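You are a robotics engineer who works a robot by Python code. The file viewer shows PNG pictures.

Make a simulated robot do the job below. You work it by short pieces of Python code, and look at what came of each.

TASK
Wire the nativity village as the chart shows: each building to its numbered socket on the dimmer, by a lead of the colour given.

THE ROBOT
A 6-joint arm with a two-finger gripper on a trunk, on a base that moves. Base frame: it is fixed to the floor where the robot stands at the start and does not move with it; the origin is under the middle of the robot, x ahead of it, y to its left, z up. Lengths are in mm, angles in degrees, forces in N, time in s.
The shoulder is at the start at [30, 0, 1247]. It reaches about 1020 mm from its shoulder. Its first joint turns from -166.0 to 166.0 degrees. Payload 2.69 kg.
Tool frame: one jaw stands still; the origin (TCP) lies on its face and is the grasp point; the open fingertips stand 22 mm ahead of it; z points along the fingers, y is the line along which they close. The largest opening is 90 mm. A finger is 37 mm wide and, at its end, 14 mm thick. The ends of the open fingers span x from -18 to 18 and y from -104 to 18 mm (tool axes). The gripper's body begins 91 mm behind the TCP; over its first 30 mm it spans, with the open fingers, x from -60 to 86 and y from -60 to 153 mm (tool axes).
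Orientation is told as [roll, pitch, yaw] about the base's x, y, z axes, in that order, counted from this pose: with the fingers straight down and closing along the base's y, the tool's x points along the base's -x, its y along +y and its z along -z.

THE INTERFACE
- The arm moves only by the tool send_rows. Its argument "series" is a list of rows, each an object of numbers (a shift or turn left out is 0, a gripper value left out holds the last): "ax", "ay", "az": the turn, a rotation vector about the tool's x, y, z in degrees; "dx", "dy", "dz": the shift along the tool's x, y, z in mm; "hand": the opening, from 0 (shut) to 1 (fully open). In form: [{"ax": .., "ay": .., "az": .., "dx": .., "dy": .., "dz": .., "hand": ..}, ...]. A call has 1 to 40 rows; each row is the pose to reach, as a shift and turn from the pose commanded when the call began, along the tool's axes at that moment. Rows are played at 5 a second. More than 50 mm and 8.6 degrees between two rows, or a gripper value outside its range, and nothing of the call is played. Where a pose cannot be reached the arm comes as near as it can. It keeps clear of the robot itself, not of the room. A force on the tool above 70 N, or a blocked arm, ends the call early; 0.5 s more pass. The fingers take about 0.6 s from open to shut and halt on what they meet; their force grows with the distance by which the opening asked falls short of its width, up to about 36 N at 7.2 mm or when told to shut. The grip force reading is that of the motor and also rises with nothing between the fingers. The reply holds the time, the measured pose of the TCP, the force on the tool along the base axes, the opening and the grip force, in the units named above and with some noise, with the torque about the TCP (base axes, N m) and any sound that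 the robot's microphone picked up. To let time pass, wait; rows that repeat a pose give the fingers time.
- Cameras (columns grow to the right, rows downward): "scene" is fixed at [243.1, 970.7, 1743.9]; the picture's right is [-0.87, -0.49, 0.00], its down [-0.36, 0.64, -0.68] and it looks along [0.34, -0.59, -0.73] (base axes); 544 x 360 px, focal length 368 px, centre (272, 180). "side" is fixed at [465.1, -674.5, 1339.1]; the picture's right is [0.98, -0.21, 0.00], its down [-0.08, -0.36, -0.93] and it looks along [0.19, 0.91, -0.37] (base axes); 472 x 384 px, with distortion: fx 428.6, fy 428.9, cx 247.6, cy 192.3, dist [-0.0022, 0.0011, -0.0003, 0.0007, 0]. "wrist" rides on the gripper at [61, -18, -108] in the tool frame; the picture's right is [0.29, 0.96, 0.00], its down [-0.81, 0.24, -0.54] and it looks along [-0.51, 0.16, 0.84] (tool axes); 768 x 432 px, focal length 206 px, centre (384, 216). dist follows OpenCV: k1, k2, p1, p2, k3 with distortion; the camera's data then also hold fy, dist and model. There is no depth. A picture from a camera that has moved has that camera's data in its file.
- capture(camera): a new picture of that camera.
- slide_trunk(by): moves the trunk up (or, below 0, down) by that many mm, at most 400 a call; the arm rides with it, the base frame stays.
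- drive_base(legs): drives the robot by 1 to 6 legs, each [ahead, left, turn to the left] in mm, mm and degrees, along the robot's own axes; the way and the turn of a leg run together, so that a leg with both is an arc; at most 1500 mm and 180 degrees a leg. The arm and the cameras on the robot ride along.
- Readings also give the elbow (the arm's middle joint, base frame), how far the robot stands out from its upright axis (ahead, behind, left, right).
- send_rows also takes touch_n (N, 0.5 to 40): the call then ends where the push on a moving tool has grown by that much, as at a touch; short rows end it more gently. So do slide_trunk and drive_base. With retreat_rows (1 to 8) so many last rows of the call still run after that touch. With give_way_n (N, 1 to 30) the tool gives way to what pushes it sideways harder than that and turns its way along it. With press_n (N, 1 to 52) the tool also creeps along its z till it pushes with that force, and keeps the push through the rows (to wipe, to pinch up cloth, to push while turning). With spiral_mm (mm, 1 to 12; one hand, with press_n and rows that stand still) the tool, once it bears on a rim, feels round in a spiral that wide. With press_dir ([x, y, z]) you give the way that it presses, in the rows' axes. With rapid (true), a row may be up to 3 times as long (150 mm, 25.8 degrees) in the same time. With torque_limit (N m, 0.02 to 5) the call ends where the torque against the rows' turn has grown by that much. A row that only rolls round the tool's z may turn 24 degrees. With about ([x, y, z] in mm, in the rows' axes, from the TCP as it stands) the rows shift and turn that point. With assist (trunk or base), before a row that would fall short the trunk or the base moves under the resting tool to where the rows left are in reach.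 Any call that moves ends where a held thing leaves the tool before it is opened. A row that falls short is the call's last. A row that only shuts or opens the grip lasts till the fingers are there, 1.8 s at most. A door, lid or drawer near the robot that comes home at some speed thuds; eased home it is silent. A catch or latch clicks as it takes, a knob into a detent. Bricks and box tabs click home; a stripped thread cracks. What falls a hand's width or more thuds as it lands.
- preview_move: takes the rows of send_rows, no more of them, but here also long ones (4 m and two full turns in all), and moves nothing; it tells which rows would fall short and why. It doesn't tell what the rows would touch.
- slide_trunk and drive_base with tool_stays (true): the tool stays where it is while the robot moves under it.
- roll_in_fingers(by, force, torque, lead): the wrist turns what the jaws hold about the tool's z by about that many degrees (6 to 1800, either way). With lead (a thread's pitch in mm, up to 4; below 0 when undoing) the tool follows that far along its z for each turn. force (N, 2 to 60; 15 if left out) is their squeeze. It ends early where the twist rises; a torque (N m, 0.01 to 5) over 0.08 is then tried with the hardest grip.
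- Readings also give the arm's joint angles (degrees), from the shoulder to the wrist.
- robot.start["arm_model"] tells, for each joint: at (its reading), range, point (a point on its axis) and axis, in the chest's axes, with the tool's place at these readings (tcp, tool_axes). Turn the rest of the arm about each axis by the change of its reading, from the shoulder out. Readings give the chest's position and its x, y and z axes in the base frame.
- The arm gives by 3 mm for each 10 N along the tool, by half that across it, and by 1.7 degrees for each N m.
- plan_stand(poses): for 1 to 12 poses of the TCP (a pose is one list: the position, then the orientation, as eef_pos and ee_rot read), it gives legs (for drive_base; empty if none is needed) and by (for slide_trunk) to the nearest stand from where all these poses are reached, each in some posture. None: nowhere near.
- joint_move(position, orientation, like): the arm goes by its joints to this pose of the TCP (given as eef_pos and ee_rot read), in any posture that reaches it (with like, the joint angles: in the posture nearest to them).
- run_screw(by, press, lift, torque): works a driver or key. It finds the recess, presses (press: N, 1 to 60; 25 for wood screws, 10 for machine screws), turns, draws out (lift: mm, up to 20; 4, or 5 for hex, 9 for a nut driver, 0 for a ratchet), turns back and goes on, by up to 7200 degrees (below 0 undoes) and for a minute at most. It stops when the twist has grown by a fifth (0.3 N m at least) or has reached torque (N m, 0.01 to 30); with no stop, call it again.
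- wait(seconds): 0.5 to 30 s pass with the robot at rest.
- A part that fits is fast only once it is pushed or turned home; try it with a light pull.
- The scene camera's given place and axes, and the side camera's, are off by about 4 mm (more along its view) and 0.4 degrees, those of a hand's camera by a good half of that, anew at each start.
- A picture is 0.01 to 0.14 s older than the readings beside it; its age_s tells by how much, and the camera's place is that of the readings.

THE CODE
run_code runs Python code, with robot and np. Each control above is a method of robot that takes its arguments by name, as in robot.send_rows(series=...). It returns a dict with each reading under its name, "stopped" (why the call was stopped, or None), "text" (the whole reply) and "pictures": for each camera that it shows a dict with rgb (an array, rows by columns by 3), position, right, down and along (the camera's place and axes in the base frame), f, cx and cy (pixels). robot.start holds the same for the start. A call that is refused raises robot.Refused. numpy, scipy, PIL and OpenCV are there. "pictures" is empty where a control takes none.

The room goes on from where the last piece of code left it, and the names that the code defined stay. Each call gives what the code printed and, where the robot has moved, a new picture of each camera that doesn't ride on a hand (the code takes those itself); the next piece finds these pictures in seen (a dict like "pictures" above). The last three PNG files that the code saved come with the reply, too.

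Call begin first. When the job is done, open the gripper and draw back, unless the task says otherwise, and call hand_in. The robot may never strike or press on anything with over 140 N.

Request:
begin()

```text
The code runs in /workdir/runs/start0.
time: 0.0
eef_pos: [451.5, -185.5, 1204.6]
ee_rot: [-0.1, 0.1, 0.0]
force: [-0.8, -0.6, 0.2]
torque: [0.01, -0.02, -0.03]
opening: 90.0
finger_force: 0.1
joint angles: [23.9, 13.2, 0.0, 112.9, 0.0, 53.9, -23.9]
elbow: [148.7, -55.3, 1633.3]
trunk travel left (down, up): [-316.0, 224.0]
robot x, y, heading: [-1.3, -2.7, -0.1]
stands out: [525.0, 270.0, 270.0, 294.0]
chest position: [1.8, -0.6, 1245.6]
chest axes: [[1.0, 0.0, -0.0023], [0.0, 1.0, 0.0008], [0.0023, -0.0008, 1.0]]
at 0 s; pictures: scene, side
```

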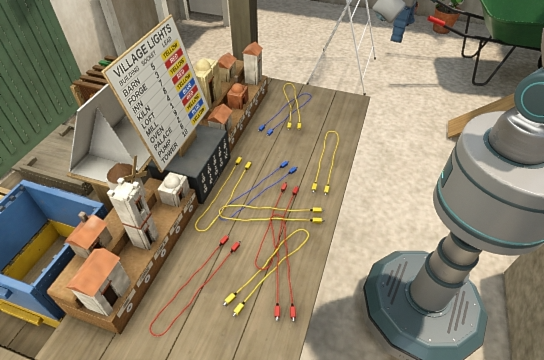

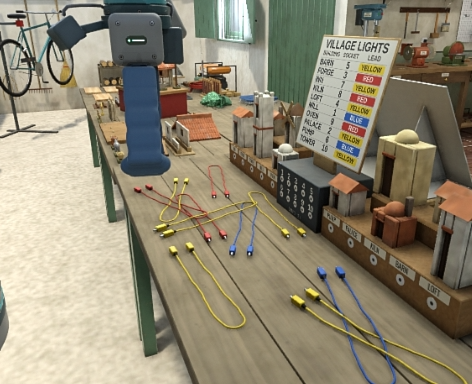

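```python
import numpy as np, cv2, json
from PIL import Image
print({k:(v if k!='pictures' else list(v.keys())) for k,v in robot.start.items()})
def save(p,name,scale=1,crop=None):
    im=p['rgb'] if isinstance(p,dict) else p
    if crop: im=im[crop[1]:crop[3],crop[0]:crop[2]]
    im=cv2.resize(im,None,fx=scale,fy=scale,interpolation=cv2.INTER_CUBIC)
    Image.fromarray(im).save(name)
r=robot.capture(camera='wrist'); print(r['text'])
w=r['pictures']['wrist']; print({k:v for k,v in w.items() if k!='rgb'})
save(w,'w.png',2)
sc=robot.start['pictures']['scene']; sd=robot.start['pictures']['side']
print({k:v for k,v in sc.items() if k!='rgb'});print({k:v for k,v in sd.items() if k!='rgb'})
save(sc,'sc.png',3); save(sd,'sd.png',3)
```

```text
{'stopped': None, 'text': 'time: 0.0\neef_pos: [451.5, -185.5, 1204.6]\nee_rot: [-0.1, 0.1, 0.0]\nforce: [-0.8, -0.6, 0.2]\ntorque: [0.01, -0.02, -0.03]\nopening: 90.0\nfinger_force: 0.1\njoint angles: [23.9, 13.2, 0.0, 112.9, 0.0, 53.9, -23.9]\nelbow: [148.7, -55.3, 1633.3]\ntrunk travel left (down, up): [-316.0, 224.0]\nrobot x, y, heading: [-1.3, -2.7, -0.1]\nstands out: [525.0, 270.0, 270.0, 294.0]\nchest position: [1.8, -0.6, 1245.6]\nchest axes: [[1.0, 0.0, -0.0023], [0.0, 1.0, 0.0008], [0.0023, -0.0008, 1.0]]', 'time': 0.0, 'eef_pos': [451.5, -185.5, 1204.6], 'ee_rot': [-0.1, 0.1, 0.0], 'force': [-0.8, -0.6, 0.2], 'torque': [0.01, -0.02, -0.03], 'opening': 90.0, 'finger_force': 0.1, 'joint angles': [23.9, 13.2, 0.0, 112.9, 0.0, 53.9, -23.9], 'elbow': [148.7, -55.3, 1633.3], 'trunk travel left (down, up)': [-316.0, 224.0], 'robot x, y, heading': [-1.3, -2.7, -0.1], 'stands out': [525.0, 270.0, 270.0, 294.0], 'chest position': [1.8, -0.6, 1245.6], 'chest axes': [[1.0, 0.0, -0.0023], [0.0, 1.0, 0.0008], [0.0023, -0.0008, 1.0]], 'pictures':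 ['scene', 'wrist', 'side'], 'arm_model': {'at': [23.93, 13.15, 0.0, 112.87, 0.03, 53.91, -23.95], 'range': [[-164.0, 164.0], [-84.0, 118.0], [0.0, 0.0], [2.0, 147.0], [-164.0, 164.0], [-115.0, 115.0], [-172.0, 172.0]], 'point': [[27.6, 0.9, -172.4], [27.2, 1.1, 0.7], [52.2, -10.1, 119.3], [145.9, -51.7, 387.0], [255.8, -100.4, 348.8], [444.3, -184.1, 199.6], [444.6, -184.1, 129.6]], 'axis': [[0.0023, -0.0008, -1.0], [0.4056, 0.9141, 0.0001], [0.0, 0.0, 0.0], [0.4056, 0.9141, 0.0001], [0.7407, -0.3285, -0.5861], [0.4058, 0.914, 0.0005], [0.0035, -0.001, -1.0]], 'slides': [False, False, False, False, False, False, False], 'tcp': [445.2, -184.3, -38.4], 'tool_axes': [[-1.0, -0.0001, -0.0035], [-0.0001, 1.0, -0.001], [0.0035, -0.001, -1.0]]}}
taken
{'position': array([ 390.5, -204.6, 1312.2]), 'right': array([-2.895e-01,  9.572e-01,  9.000e-04]), 'down': array([0.8092, 0.2443, 0.5343]), 'along': array([ 0.5112,  0.1554, -0.8453]), 'f': 205.7, 'cx': 384.0, 'cy': 216.0, 'age_s': 0.028}
{'position': array([ 243.1,  970.7, 1743.9]), 'right': array([-0.8694, -0.4941,  0.    ]), 'down': array([-0.363 ,  0.6388, -0.6784]), 'along': array([ 0.3352, -0.5898, -0.7347]), 'f': 368.0, 'cx': 272.0, 'cy': 180.0, 'age_s': 0.054}
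{'position': array([ 465.1, -674.5, 1339.1]), 'right': array([ 0.9786, -0.2058,  0.    ]), 'down': array([-0.0757, -0.3602, -0.9298]), 'along': array([ 0.1913,  0.9099, -0.3681]), 'f': 428.6, 'cx': 247.6, 'cy': 192.3, 'fy': 428.9, 'dist': array([-0.0022,  0.0011, -0.0003,  0.0007,  0.    ]), 'model': 'radial', 'age_s': 0.096}
at 0 s; pictures: w.png, sc.png, sd.png
```

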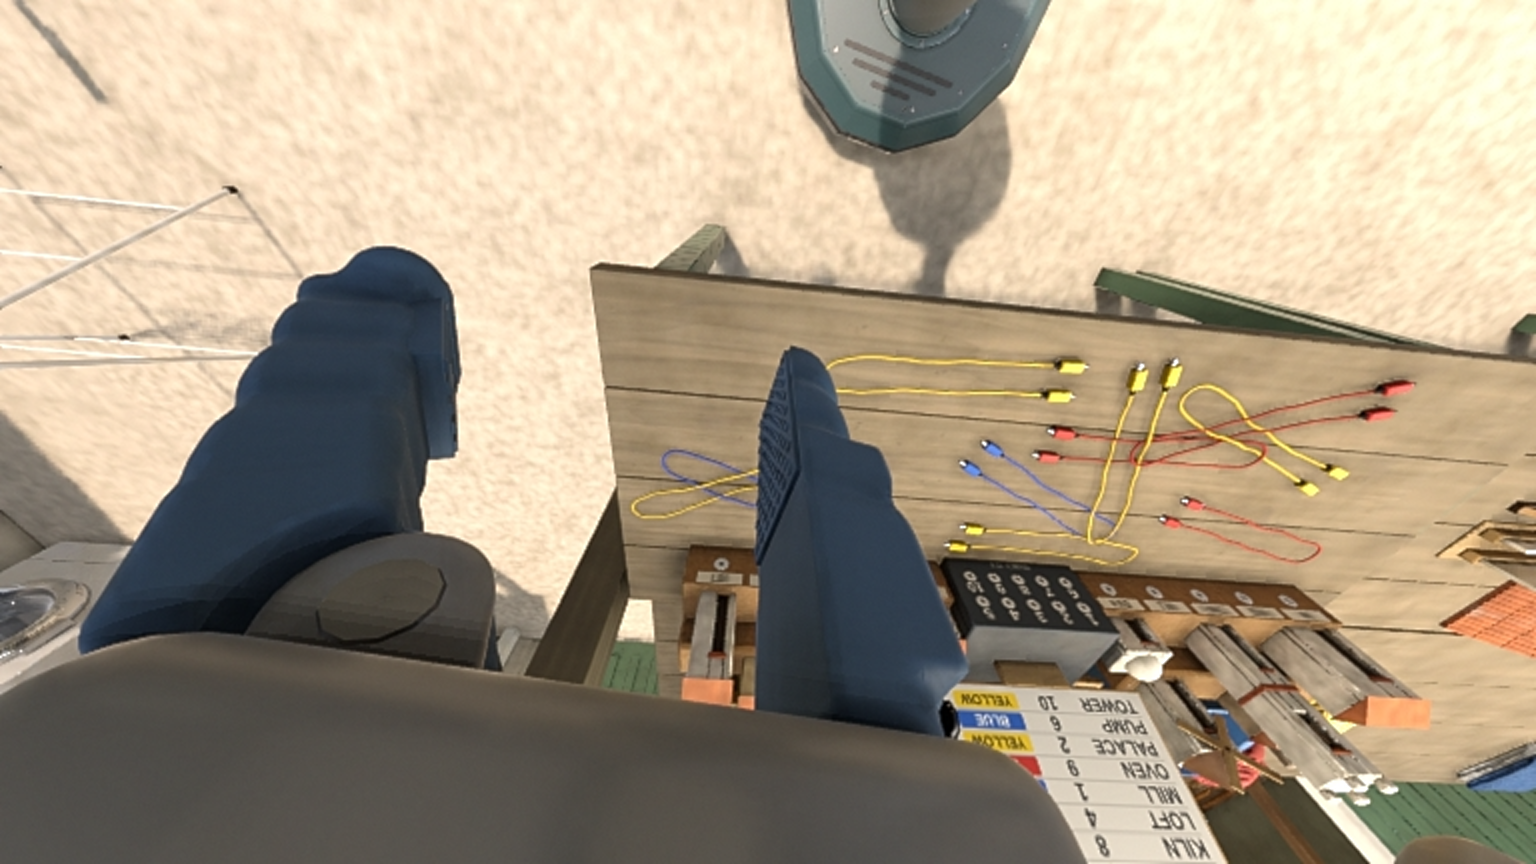

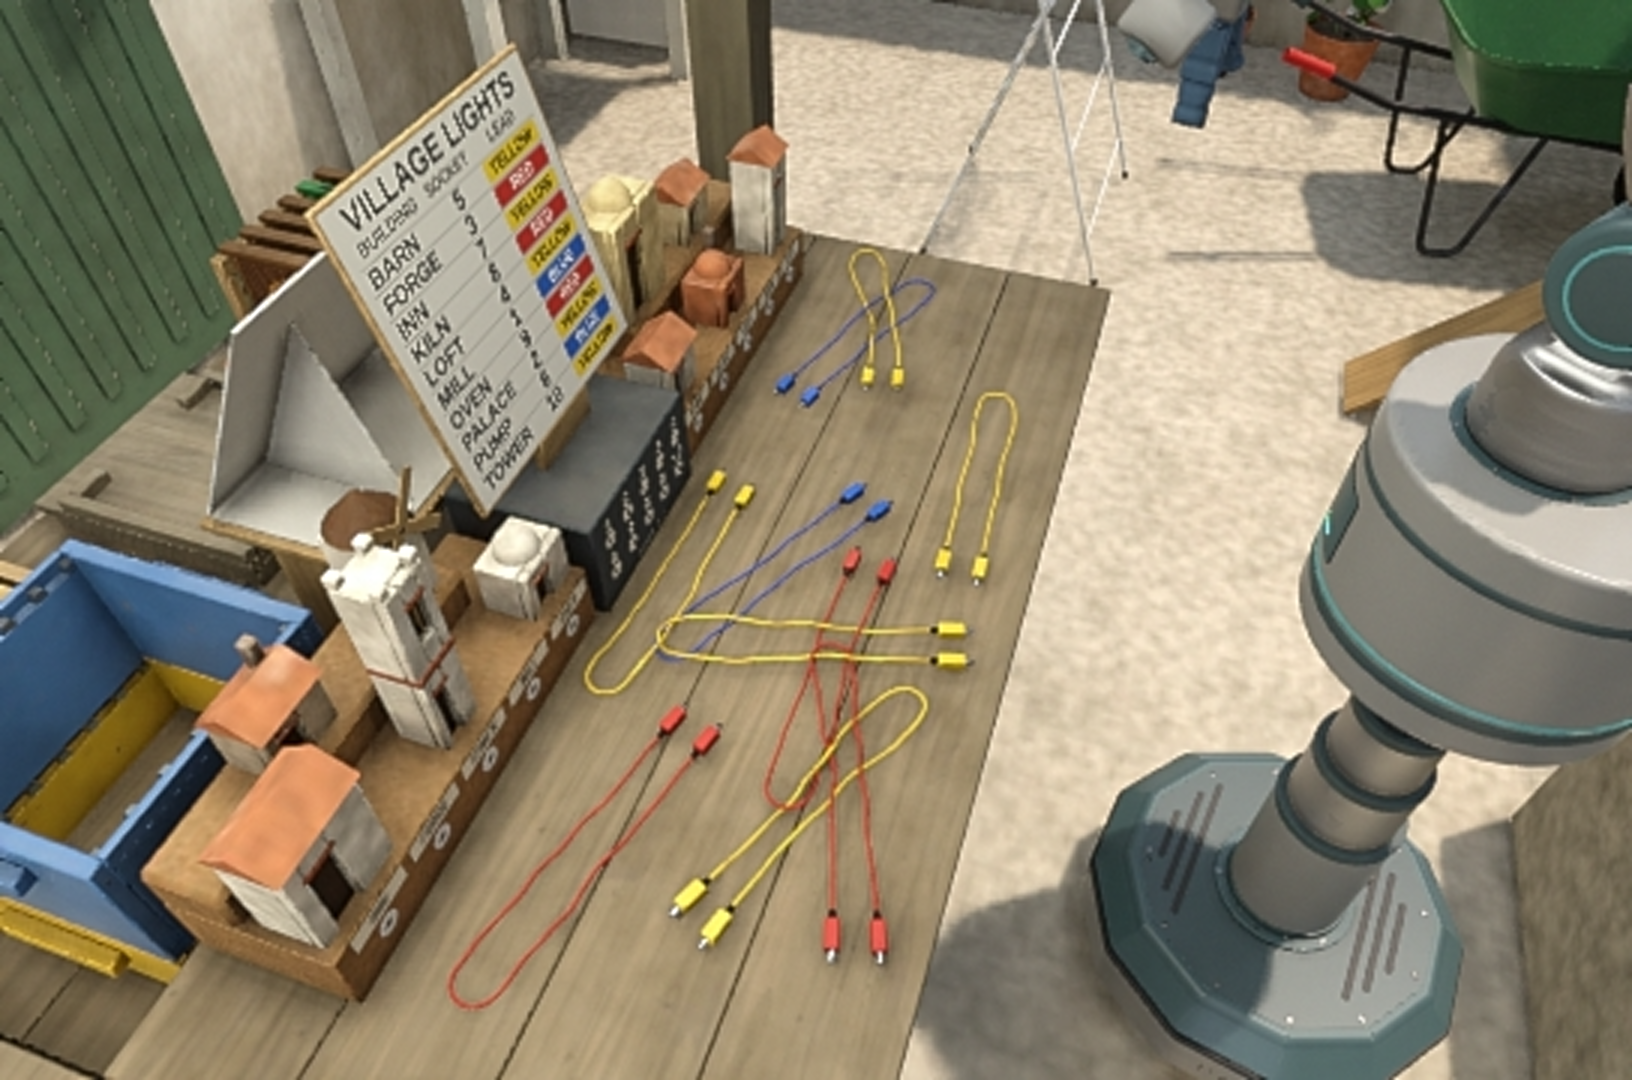

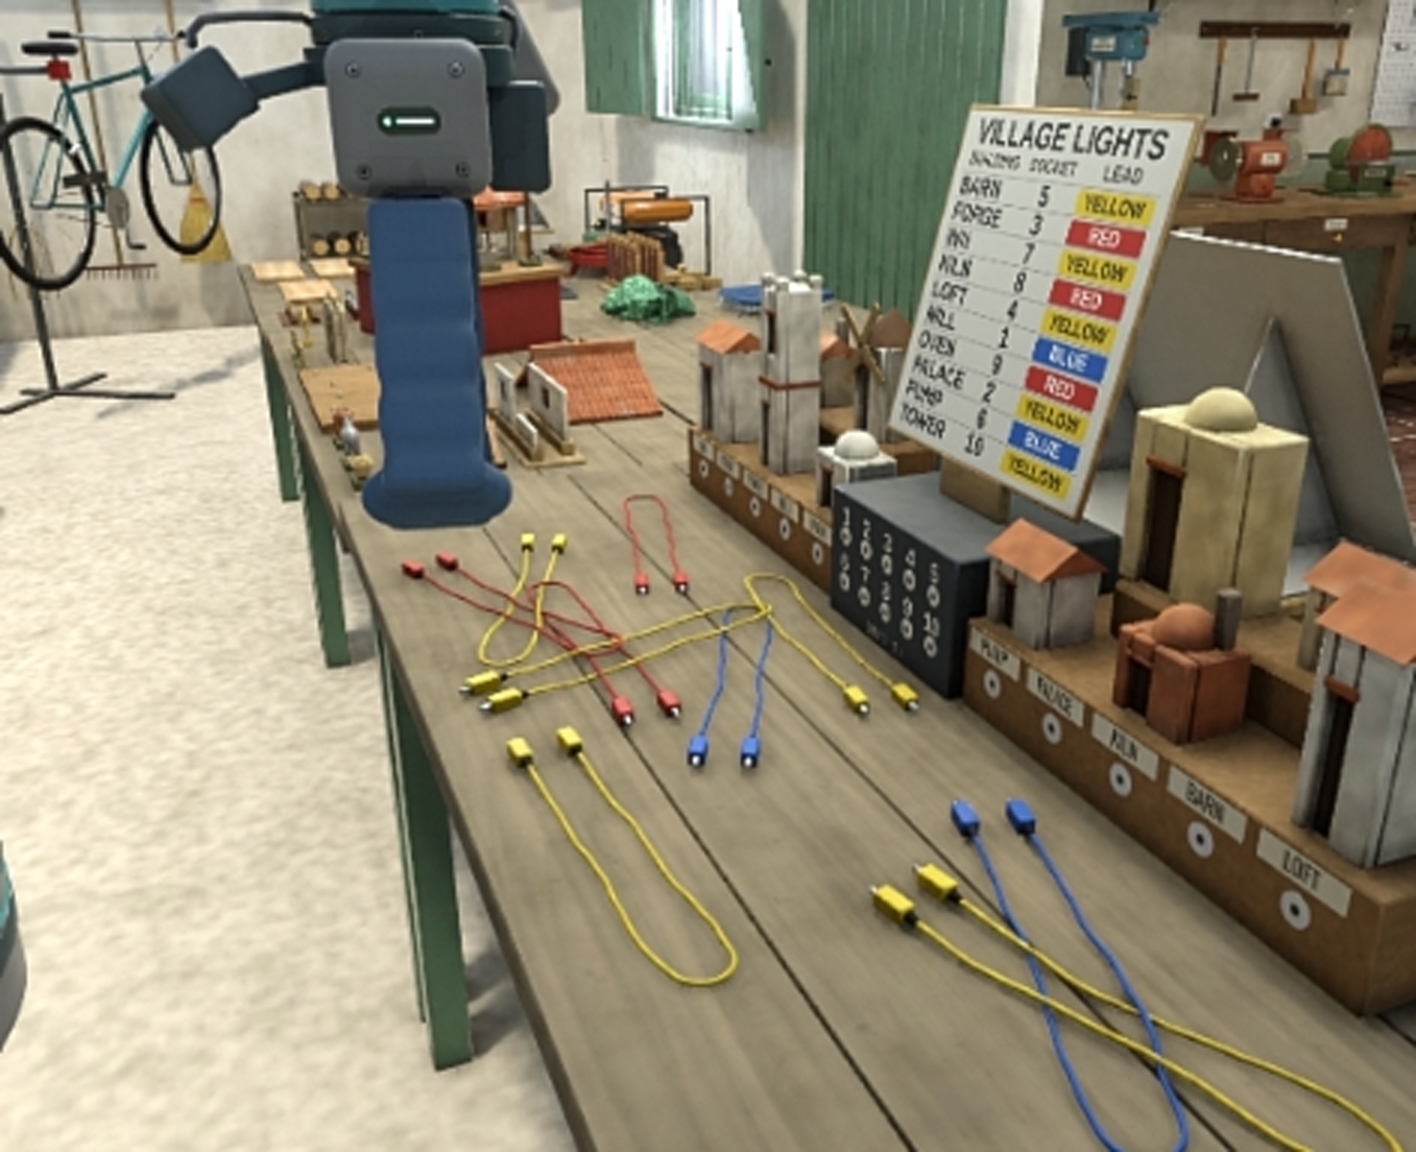

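```python
from scipy.spatial.transform import Rotation as Rot
np.set_printoptions(precision=1,suppress=True,linewidth=160)
def ray(p,u,v):
    fy=p.get('fy',p['f'])
    d=np.array(p['along'])+np.array(p['right'])*(u-p['cx'])/p['f']+np.array(p['down'])*(v-p['cy'])/fy
    return np.array(p['position'],float),d/np.linalg.norm(d)
def proj(p,X):
    X=np.asarray(X,float)-p['position']; z=X@p['along']
    return np.stack([p['cx']+p['f']*(X@p['right'])/z,p['cy']+p.get('fy',p['f'])*(X@p['down'])/z],-1)
def tri(obs):
    A=np.zeros((3,3));b=np.zeros(3);rs=[]
    for p,u,v in obs:
        o,d=ray(p,u,v);M=np.eye(3)-np.outer(d,d);A+=M;b+=M@o;rs.append((o,M))
    X=np.linalg.solve(A,b)
    return X,np.array([np.linalg.norm(M@(X-o)) for o,M in rs])
def onplane(p,u,v,n,c):
    o,d=ray(p,u,v);n=np.array(n,float);return o+d*(c-o@n)/(d@n)
def onz(p,u,v,z): return onplane(p,u,v,[0,0,1],z)
pts={'y1a':((943,560),(570,740),(1060,396)),'y1b':((981,568),(519,750),(1071,367)),
'b1a':((852,492),(750,748),(969,467)),'b1b':((879,511),(698,748),(992,449)),
'r3a':((672,720),(681,581),(1170,522)),'r3b':((707,740),(642,581),(1192,503)),
'yy':((952,660),(484,684),(1172,374)),
'b2':((785,383),(1020,815),None),
's5':((676,436),(932,595),None),'s10':((674,470),(930,645),(971,577)),'s1':((615,545),(845,535),(1086,608)),
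'far':((388,922),(703,468),(1288,601)),'loft':((797,268),(1296,910),(721,564))}
for k,(a,b,c) in pts.items():
    obs=[(sc,a[0]/3,a[1]/3),(sd,b[0]/3,b[1]/3)]
    if c: obs.append((w,c[0]/2,c[1]/2))
    print(k,*tri(obs))
```

```text
y1a [514.  214.5 854.1] [1.4 1.3 2.7]
y1b [475.2 203.5 854. ] [0.7 2.2 2.2]
b1a [647.8 170.1 853. ] [2.7 3.3 5.3]
b1b [609.2 181.4 852.8] [0.8 2.1 2.7]
r3a [652.2 526.2 851.3] [1.9 2.9 4.6]
r3b [611.5 528.2 852. ] [1.1 4.9 5.7]
yy [450.1 329.2 851.9] [1.1 2.5 3.5]
b2 [814.6  42.6 854.9] [1.1 1.1]
s5 [822.8 260.2 932.1] [0.6 0.6]
s10 [825.  266.4 881.9] [3.3 1.2 4.4]
s1 [789.5 420.7 928. ] [2.1 4.8 2.8]
far [726.4 813.5 881.8] [2.5 3.  5.4]
loft [ 900.8 -132.4  890. ] [5.1 4.6 7.6]
at 0 s; pictures: none, as the robot has not moved
```

```python
ZT=847
for n,(u,v) in {'corner':(1110,290),'edge':(905,1070),'back':(805,232)}.items(): print(n,onz(sc,u/3,v/3,ZT))
for n,(u,v) in {'crate corner':(1510,820),'crate2':(1545,1070),'plank':(1345,412),'tripod1':(1093,283),'tripod2':(922,252)}.items(): print(n,onz(sc,u/3,v/3,0))
for n,(u,v) in {'leg1':(450,1068),'leg2':(335,665),'leg3':(288,500)}.items(): print(n,onz(sd,u/3,v/3,0))
for n,(u,v) in {'leg0':(715,228),'leg1':(1110,272)}.items(): print(n,onz(w,u/2,v/2,0))
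R0=np.diag([-1.,1,-1])
def rpy2R(e): return Rot.from_euler('xyz',e,degrees=True).as_matrix()@R0
def R2rpy(R): return Rot.from_matrix(R@R0).as_euler('xyz',degrees=True)
AM=robot.start['arm_model']
def fk_chest(q):
    T=np.eye(4);pts=[]
    for i in range(7):
        if i==2: continue
        a=np.array(AM['axis'][i]);a=a/np.linalg.norm(a);p=np.array(AM['point'][i])
        pts.append(T[:3,:3]@p+T[:3,3])
        R=Rot.from_rotvec(a*np.radians(q[i]-AM['at'][i])).as_matrix()
        M=np.eye(4);M[:3,:3]=R;M[:3,3]=p-R@p;T=T@M
    return T[:3,:3]@np.array(AM['tcp'])+T[:3,3],T[:3,:3]@np.array(AM['tool_axes']).T,pts
print(fk_chest([0,0,0,0,0,0,0]))
print(fk_chest([0,0,0,90,0,0,0]))
save(sc,'a.png',6,(400,120,544,360))
```

```text
corner [ 530. -366.  847.]
edge [319.9 697.5 847. ]
back [ 975.1 -284.1  847. ]
crate corner [-340.4 -449.4    0. ]
crate2 [-436.4  -31.5    0. ]
plank [  138.6 -1423.3     0. ]
tripod1 [  852.5 -1637.      0. ]
tripod2 [ 1326.3 -1542.9     0. ]
leg1 [353.2 843.    0. ]
leg2 [  79.7 2273.5    0. ]
leg3 [-179.  3628.3    0. ]
leg0 [ 564.5 -309.8    0. ]
leg1 [335.4 862.9   0. ]
(array([  24.9,    2. , 1018.7]), array([[ 1., -0., -0.],
       [ 0.,  1.,  0.],
       [ 0., -0.,  1.]]), [array([  27.6,    0.9, -172.4]), array([27.2,  1.1,  0.7]), array([ 65.8,   1.4, 406.4]), array([ 26.1,   1.5, 526.1]), array([ 25.5,   1.7, 780.7]), array([ 25.3,   1.9, 850.7])])
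(array([678.1,   1.5, 447.3]), array([[ 0., -0.,  1.],
       [-0.,  1.,  0.],
       [-1., -0.,  0.]]), [array([  27.6,    0.9, -172.4]), array([27.2,  1.1,  0.7]), array([ 65.8,   1.4, 406.4]), array([185.5,   1.5, 446.2]), array([440.1,   1.4, 446.8]), array([510.1,   1.5, 447. ])])
at 0 s; pictures: a.png
```

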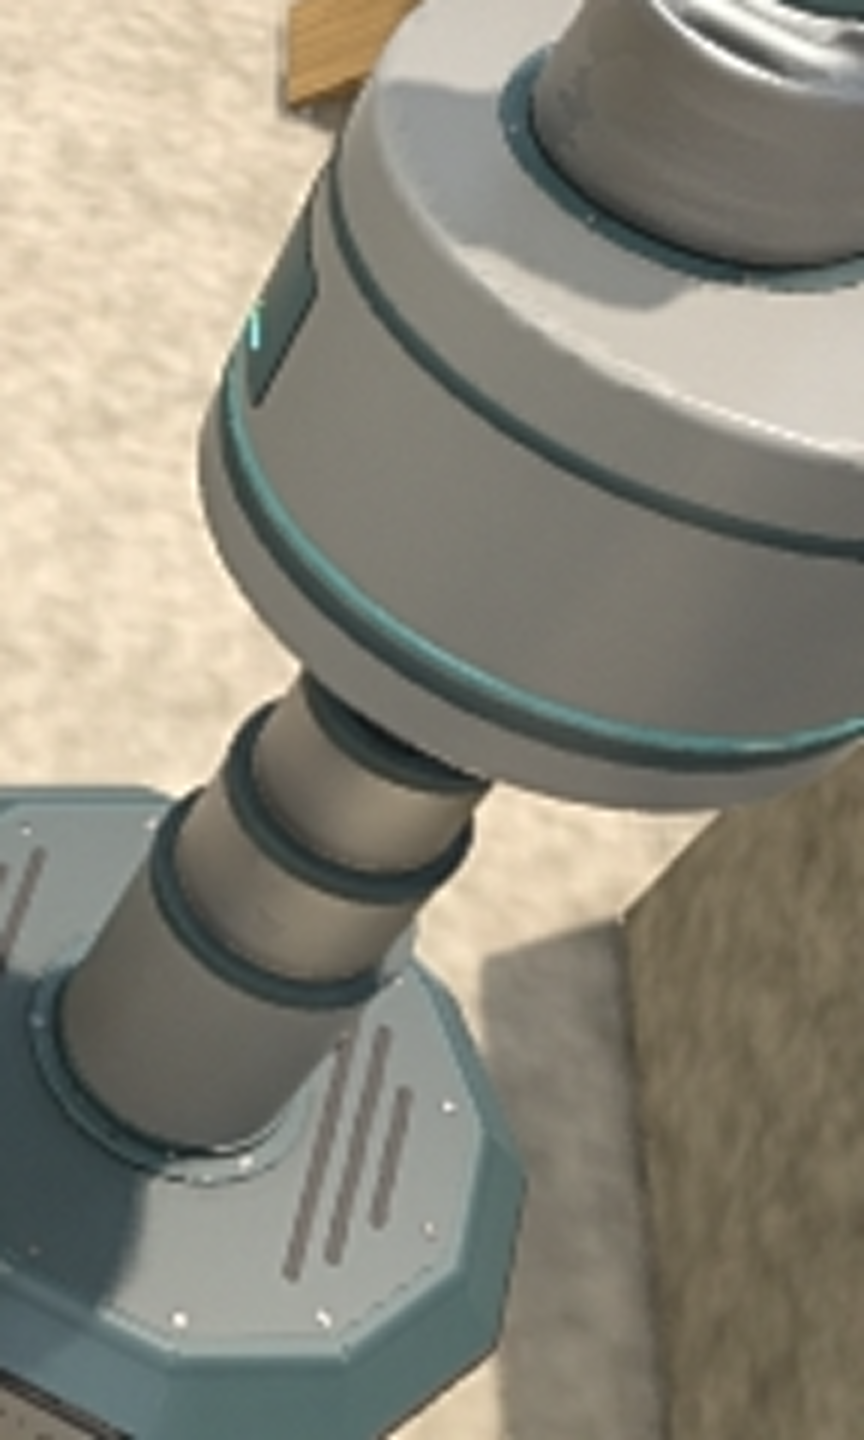

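```python
TH=11.2
RT=Rot.from_euler('z',TH,degrees=True).as_matrix()   # table frame -> base
def T2B(p): return RT@np.array(p,float)
def B2T(p): return np.array(p,float)@RT
S={'last':robot.start}
def upd(r):
    if 'eef_pos' in r: S['last']=r
    return r
def pose(r=None):
    r=r or S['last']; return np.array(r['eef_pos'],float),rpy2R(r['ee_rot'])
def brief(r=None):
    r=r or S['last'];p,R=pose(r)
    print('t',r['time'],'T',B2T(p),'rpyT',R2rpy(RT.T@R),'F',B2T(r['force']),'open',r['opening'],r['finger_force'],'q',np.array(r['joint angles']),'stop',r['stopped'])
r=upd(robot.drive_base(legs=[[0,0,TH],[90,177,0]])); print(r['text'])
L=[]
for i in range(6):
    r=upd(robot.wait(seconds=0.5));L.append(r['eef_pos']+r['ee_rot']+r['force']+r['robot x, y, heading'])
print(np.round(np.std(L,0),2).tolist()); brief()
```

```text
time: 2.7
eef_pos: [531.6, 95.0, 1204.0]
ee_rot: [0.1, 0.1, 11.6]
force: [0.0, 0.8, -0.1]
torque: [0.0, 0.02, 0.0]
opening: 90.0
finger_force: 0.1
joint angles: [23.9, 13.2, 0.0, 112.8, 0.0, 54.0, -24.0]
elbow: [209.6, 164.7, 1630.5]
trunk travel left (down, up): [-316.0, 224.0]
robot x, y, heading: [49.0, 185.6, 11.4]
stands out: [526.0, 270.0, 270.0, 293.0]
chest position: [55.2, 185.9, 1247.4]
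chest axes: [[0.98, 0.1991, -0.0024], [-0.1991, 0.98, 0.0006], [0.0025, -0.0001, 1.0]]
[0.0, 0.04, 0.05, 0.0, 0.0, 0.0, 0.38, 0.35, 0.54, 0.0, 0.0, 0.0]
t 5.7 T [ 539.3  -10.3 1205.2] rpyT [0.1 0.1 0.4] F [ 0.3 -0.1  0.2] open 90.0 0.0 q [ 23.9  13.2   0.  112.8   0.1  54.  -24. ] stop None
at 6 s; pictures: scene, side
```

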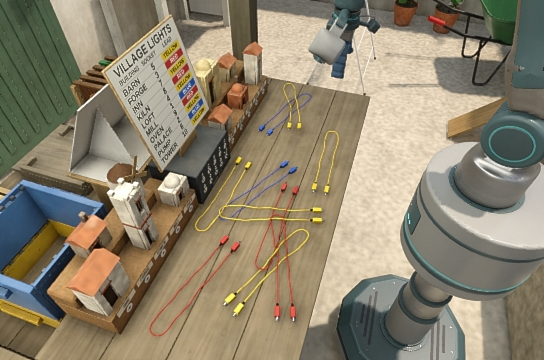

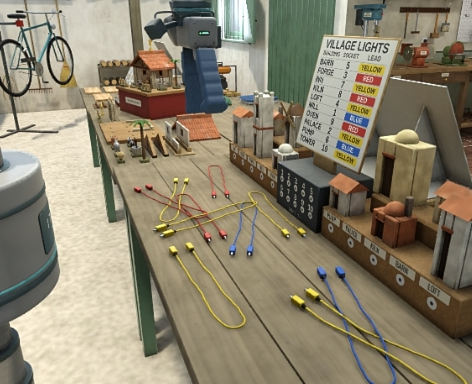

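```python
def ori(yaw=0,tilt=0,roll=0):
    # table-frame orientation; tilt>0: fingers lean forward (away from the camera side)
    return Rot.from_euler('z',yaw,degrees=True).as_matrix()@Rot.from_euler('y',-tilt,degrees=True).as_matrix()@Rot.from_euler('x',roll,degrees=True).as_matrix()@R0
def poseT(r=None):
    p,R=pose(r);return B2T(p),RT.T@R
def mkrows(wps,step=40,astep=7,hand=None,start=None):
    p0,Ra=start or poseT();rows=[];pc,Rc=p0,Ra
    for p,R in wps:
        p=np.array(p,float);R=Rc if R is None else R
        rv=Rot.from_matrix(Rc.T@R).as_rotvec()
        n=max(1,int(np.ceil(max(np.linalg.norm(p-pc)/step,np.degrees(np.linalg.norm(rv))/astep))))
        for i in range(1,n+1):
            pi=pc+(p-pc)*i/n;Ri=Rc@Rot.from_rotvec(rv*i/n).as_matrix()
            d=Ra.T@(pi-p0);a=np.degrees(Rot.from_matrix(Ra.T@Ri).as_rotvec())
            row=dict(dx=d[0],dy=d[1],dz=d[2],ax=a[0],ay=a[1],az=a[2]);row={k:float(v) for k,v in row.items()}
            if hand is not None: row['hand']=float(hand)
            rows.append(row)
        pc,Rc=p,R
    return rows
def move(p,R=None,step=40,astep=7,hand=None,**kw):
    for it in range(6):
        rows=mkrows([(p,R)],step,astep,hand)
        r=upd(robot.send_rows(series=rows[:40],**kw))
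        if len(rows)<=40 or r['stopped']: break
    if r['stopped']: print('STOPPED:',r['stopped'])
    return r
def grip(mm,n=1):
    return upd(robot.send_rows(series=[{'hand':float(mm)/90}]*n))
def camT(p):
    q=dict(p)
    for k in ('position','right','down','along'): q[k]=B2T(p[k])
    return q
SH=[]
def snap(cam='wrist'):
    r=robot.capture(camera=cam);q=camT(r['pictures'][cam]);q['tcp'],q['R']=poseT();q['open']=S['last']['opening'];q['id']=len(SH);SH.append(q);return q
def show(q,name,scale=2,crop=None,rot=True):
    im=q['rgb']
    if crop: im=im[crop[1]:crop[3],crop[0]:crop[2]]
    im=cv2.resize(im,None,fx=scale,fy=scale,interpolation=cv2.INTER_CUBIC)
    if rot: im=im[::-1,::-1]
    Image.fromarray(im).save(name)
r=move([640,177,1100],ori(0,0)); brief(); print(r['text'][-200:]); print(list(r['pictures']))
q=snap(); show(q,'a.png')
```

```text
t 7.9 T [ 639.5  175.6 1101.6] rpyT [ 0.   0.  -0.3] F [-0.9  0.2 -0.1] open 90.0 0.1 q [  0.   28.9   0.  107.2  -0.2  43.8   0.7] stop None
obot x, y, heading: [49.0, 185.4, 11.4]
stands out: [628.0, 270.0, 270.0, 270.0]
chest position: [55.3, 189.1, 1246.7]
chest axes: [[0.98, 0.1991, -0.0031], [-0.1991, 0.98, 0.0], [0.003, 0.0006, 1.0]]
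[]
at 8 s; pictures: scene, side, a.png
```

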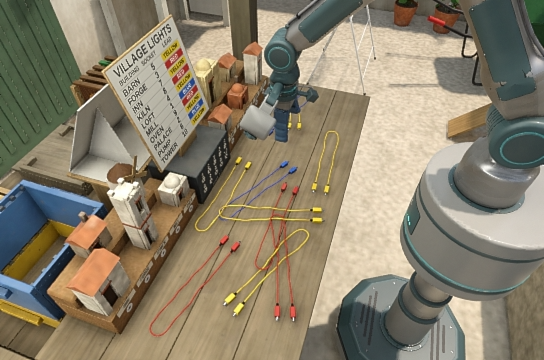

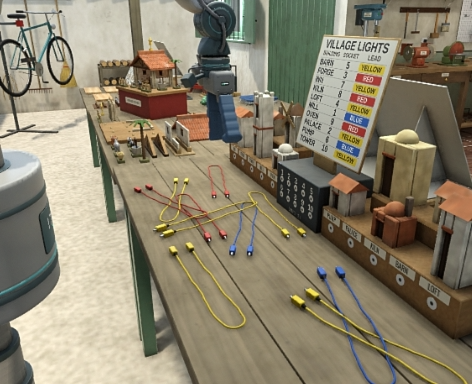

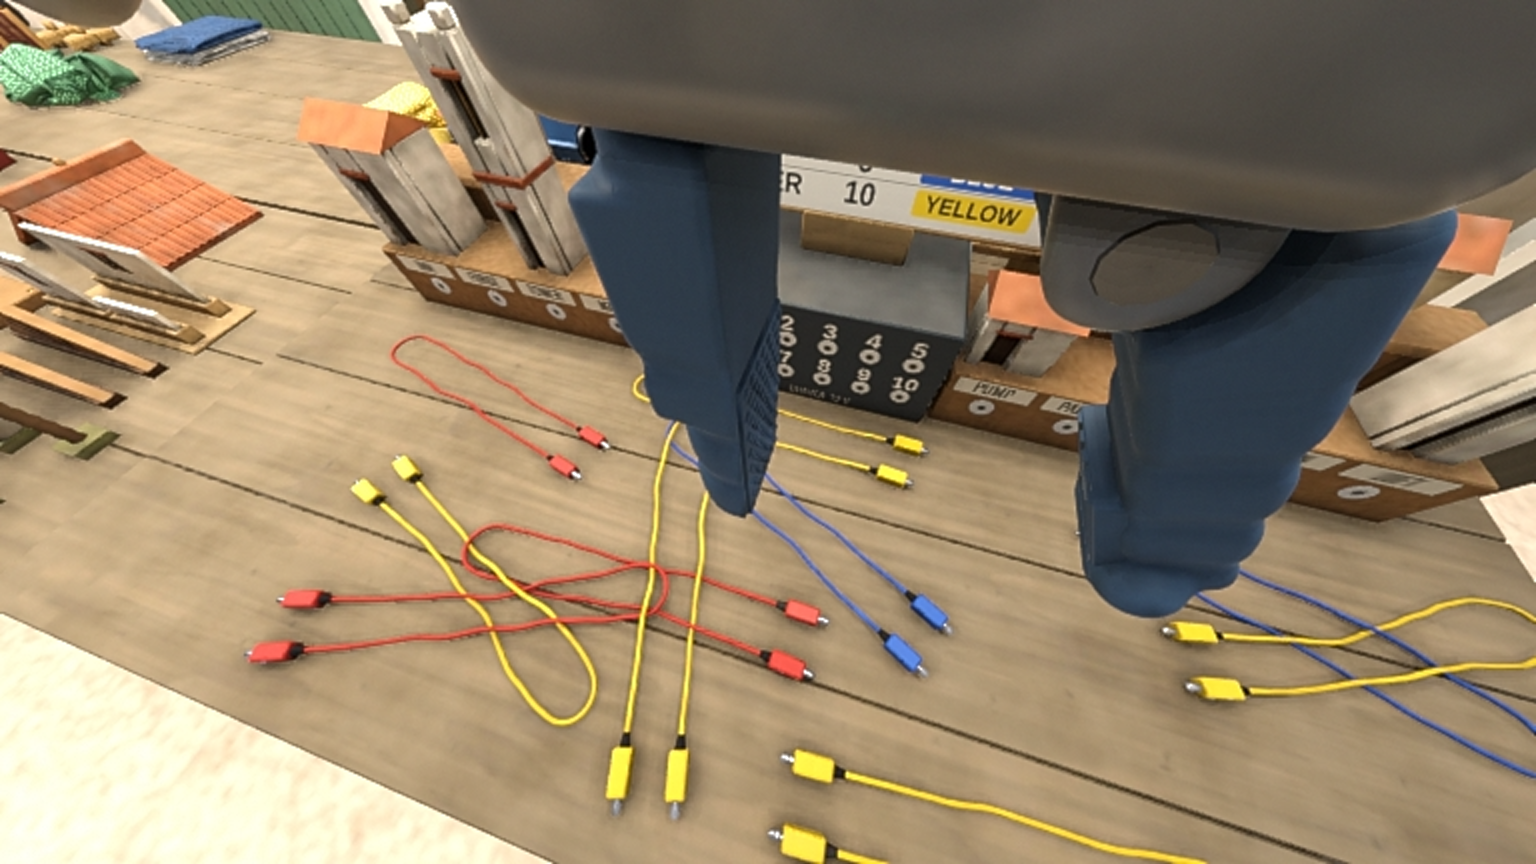

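```python
grip(0); brief()
SV=[]
for v in (560,380,200,20,-160):
    move([680,v,1100],ori(0,0)); r=upd(robot.wait(seconds=0.5)); brief(); SV.append(snap())
def ortho(q,z=849,u0=420,u1=900,v0=-400,v1=800,s=1.3):
    U,V=np.meshgrid(np.arange(u1,u0,-1/s),np.arange(v1,v0,-1/s),indexing='ij')
    X=np.stack([U,V,np.full_like(U,z)],-1);uv=proj(q,X).astype(np.float32)
    return cv2.remap(q['rgb'],uv[...,0]-0.5,uv[...,1]-0.5,cv2.INTER_CUBIC)
show(SV[0],'a.png');show(SV[2],'b.png');show(SV[4],'c.png')
```

```text
t 9.9 T [ 639.6  176.5 1101.2] rpyT [-0.1  0.4 -0.2] F [ 0.4  0.1 -0.9] open 0.0 27.7 q [  0.   28.8   0.  107.2  -0.2  44.1   0.7] stop None
t 13.0 T [ 679.9  564.  1098.5] rpyT [-0.1 -0.2  0. ] F [-0.1 -0.5 -0.7] open 0.0 27.5 q [-34.5  48.7   0.   70.   -0.3  60.8  34.9] stop None
t 14.9 T [ 683.3  378.9 1100.7] rpyT [-0.  -0.3  0.1] F [ 1.1 -0.1  1. ] open 0.0 27.8 q [-19.8  37.3   0.   91.4  -0.2  50.8  20.2] stop None
t 17.0 T [ 674.   197.  1098.8] rpyT [0.1 0.1 0.1] F [ 0.1 -0.2  0.9] open 0.0 27.4 q [ -2.2  32.8   0.  100.4   0.1  46.8   2.3] stop None
t 19.5 T [ 682.3   19.7 1099.4] rpyT [0.2 0.1 0.1] F [-0.6 -0.3  0.3] open 0.0 27.9 q [ 15.7  35.8   0.   94.7   0.2  49.4 -15.6] stop None
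t 21.6 T [ 677.6 -160.1 1099.9] rpyT [ 0.2 -0.1 -0.4] F [ 0.3 -0.6 -0.3] open 0.0 27.6 q [ 31.1  44.1   0.   78.7   0.1  57.  -30.5] stop None
at 22 s; pictures: scene, side, a.png, b.png, c.png
```

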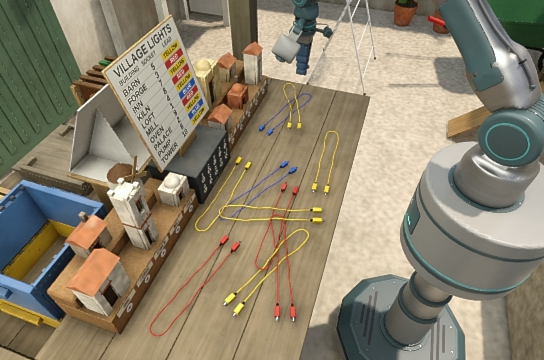

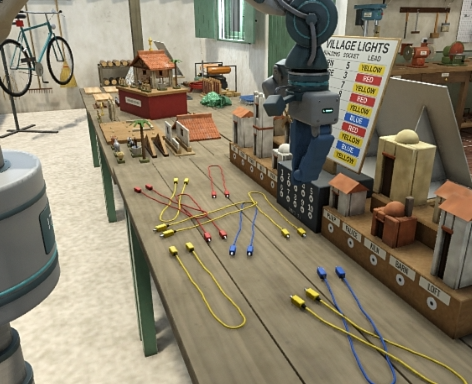

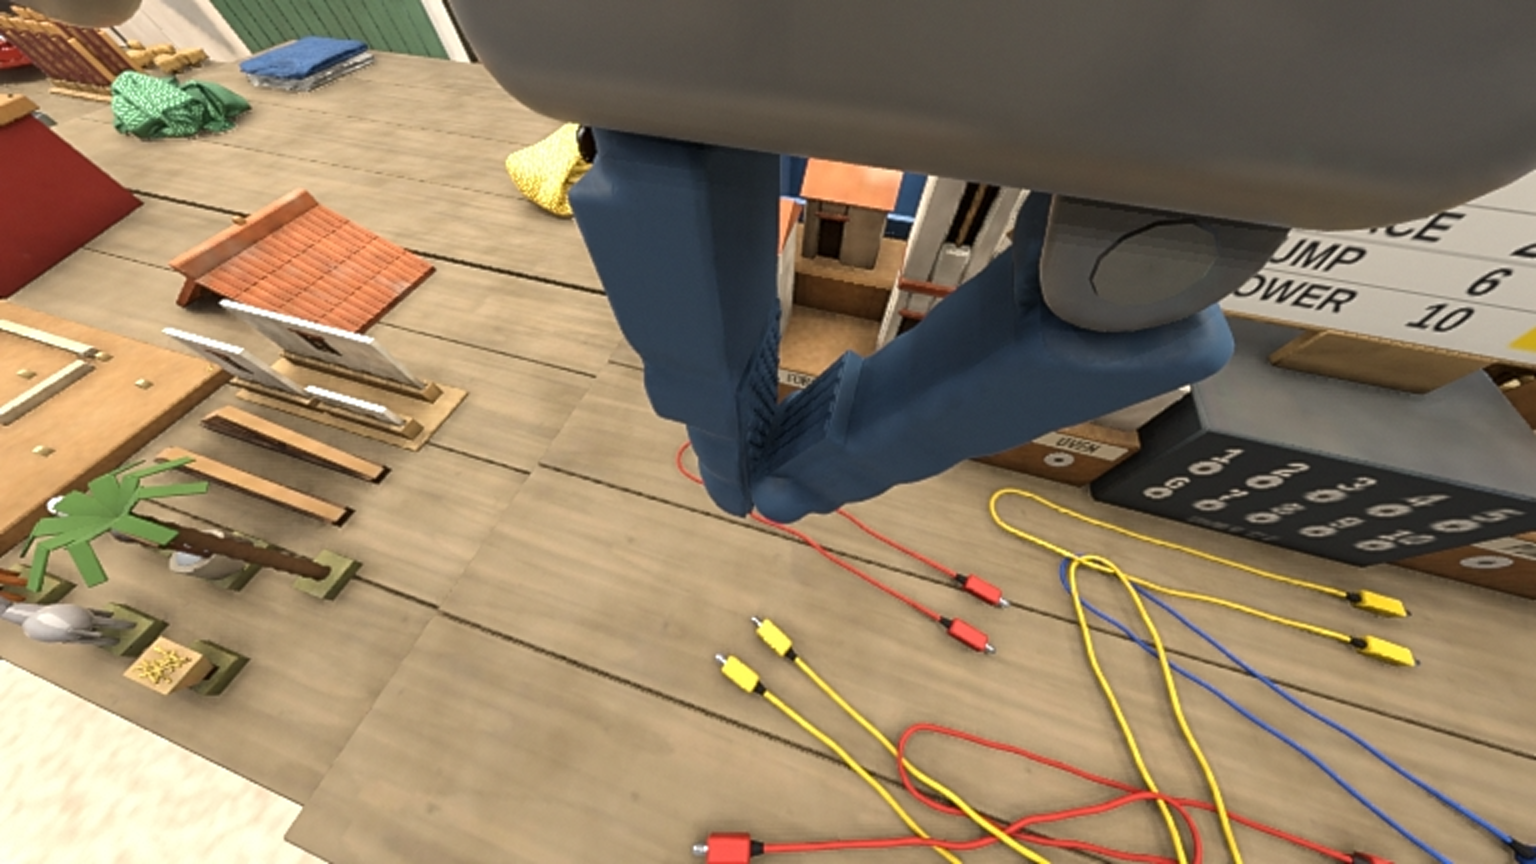

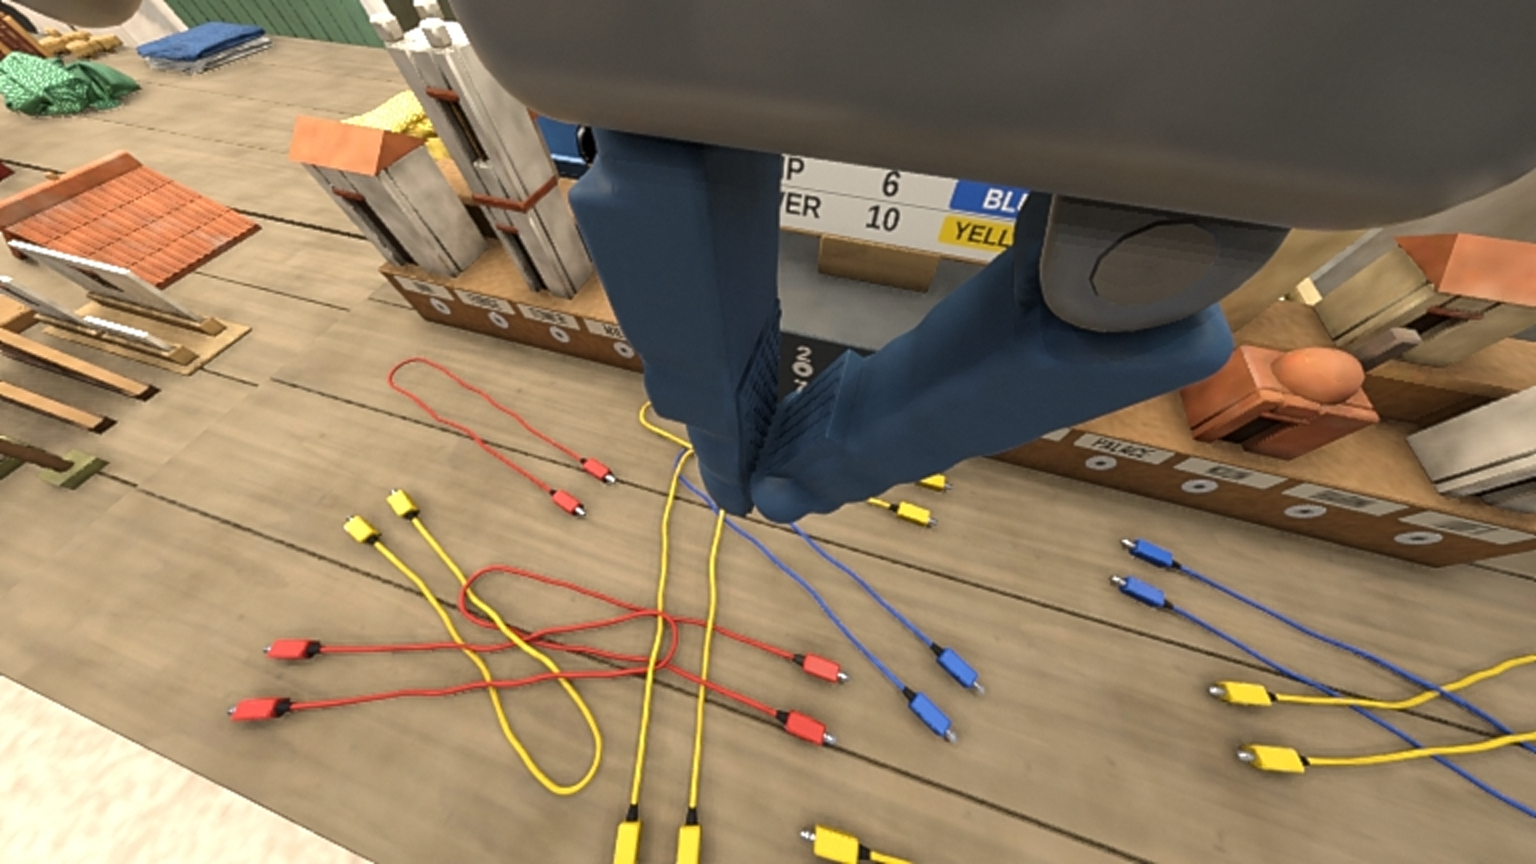

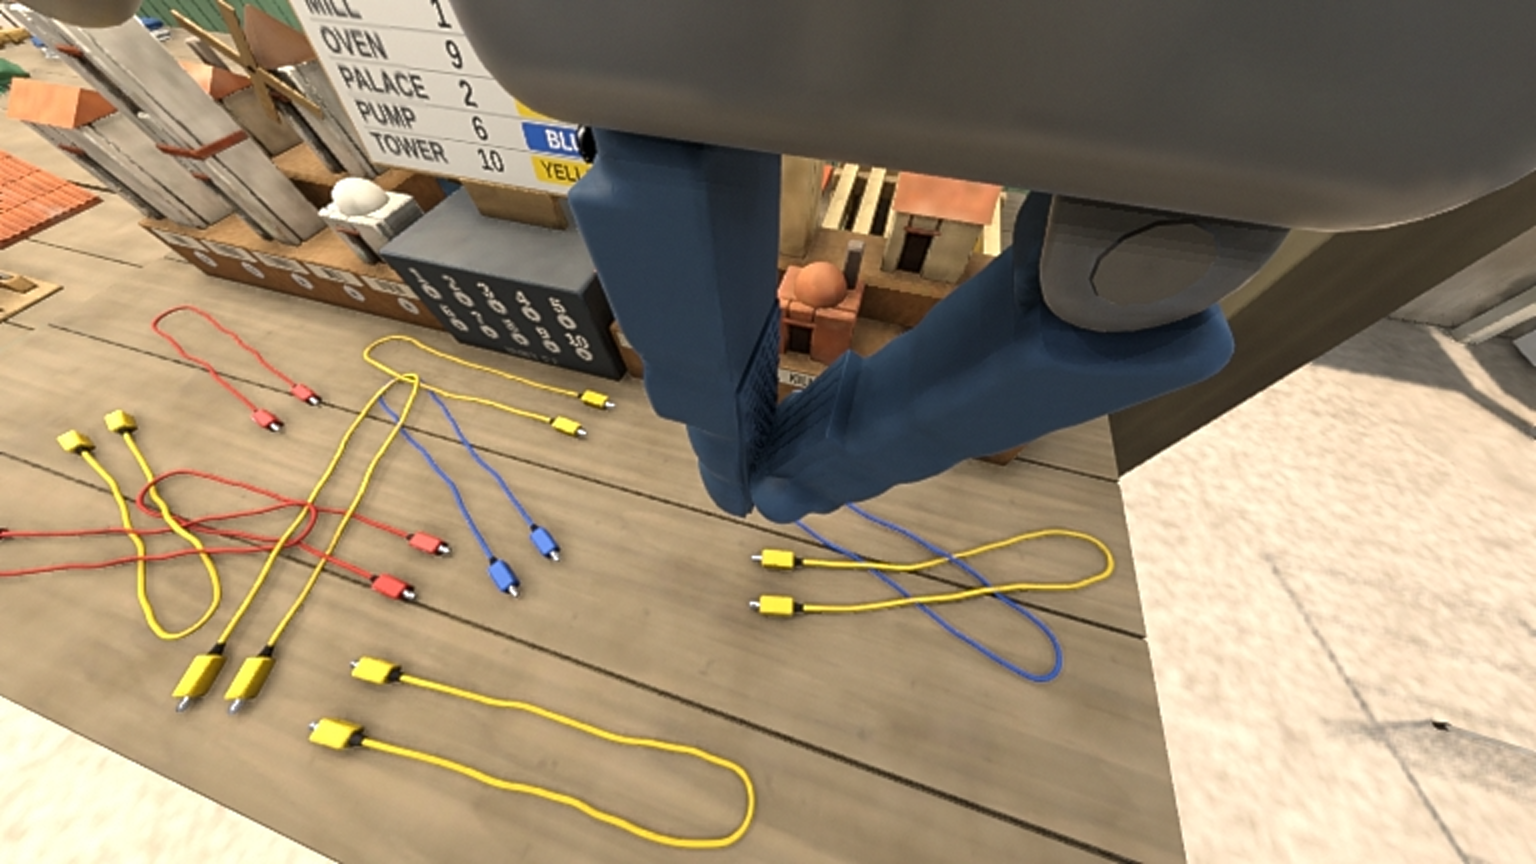

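```python
# mask of the gripper in the wrist picture (shut), in raw pixel coords
def rot2raw(pts,s=2): return np.array([[768-x/s,432-y/s] for x,y in pts])
GM=np.ones((432,768),np.uint8)
cv2.fillPoly(GM,[rot2raw([(440,0),(470,80),(555,140),(560,210),(640,400),(720,530),(800,535),(1240,380),(1300,240),(1536,230),(1536,0)]).astype(np.int32)],0)
cv2.fillPoly(GM,[rot2raw([(0,0),(150,0),(130,35),(0,35)]).astype(np.int32)],0)
def mosaic(qs,z=849,u0=420,u1=900,v0=-420,v1=800,s=1.3,grid=True):
    U,V=np.meshgrid(np.arange(u1,u0,-1/s),np.arange(v1,v0,-1/s),indexing='ij')
    X=np.stack([U,V,np.full_like(U,z)],-1);best=np.full(U.shape,1e9);out=np.zeros(U.shape+(3,),np.uint8)
    for q in qs:
        uv=proj(q,X).astype(np.float32);dep=(X-q['position'])@q['along']
        im=cv2.remap(q['rgb'],uv[...,0]-0.5,uv[...,1]-0.5,cv2.INTER_CUBIC)
        m=(cv2.remap(GM,uv[...,0]-0.5,uv[...,1]-0.5,cv2.INTER_NEAREST)>0)&(dep>10)
        d=np.linalg.norm(X-q['position'],axis=-1);m&=d<best
        out[m]=im[m];best[m]=d[m]
    if grid:
        for v in range(int(np.ceil(v0/100))*100,int(v1),100):
            x=int((v1-v)*s);cv2.line(out,(x,0),(x,8),(0,255,255),1);cv2.putText(out,str(v),(x-12,20),0,0.45,(0,255,255),1)
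            for u in range(int(np.ceil(u0/100))*100,int(u1),100):
                y=int((u1-u)*s);cv2.drawMarker(out,(x,y),(0,255,255),cv2.MARKER_CROSS,7,1)
        for u in range(int(np.ceil(u0/100))*100,int(u1),100): cv2.putText(out,str(u),(2,int((u1-u)*s)+4),0,0.45,(0,255,255),1)
    return out
move([560,-100,1100],ori(0,0)); upd(robot.wait(seconds=0.5)); SV.append(snap())
Image.fromarray(mosaic(SV)).save('a.png')
move([450,-400,1160],ori(-90,0)); brief()
ims=[]
for o in (0,13,25):
    grip(o,3); q=snap('side'); c=proj(q,q['tcp']).astype(int); print(c,S['last']['opening'])
    ims.append(cv2.resize(q['rgb'][max(0,c[1]-190):c[1]+40,c[0]-130:c[0]+130],None,fx=2.4,fy=2.4,interpolation=cv2.INTER_CUBIC))
Image.fromarray(np.hstack(ims)).save('b.png')
```

```text
t 26.6 T [ 450.2 -401.3 1161.3] rpyT [ -0.1   0.3 -89.9] F [-0.4  1.2  0.8] open 0.0 27.7 q [60.2 42.5  0.  71.8  0.  65.8 30. ] stop None
[224 223] 0.0
[227 222] 12.8
[226 222] 24.8
at 29 s; pictures: scene, side, a.png, b.png
```

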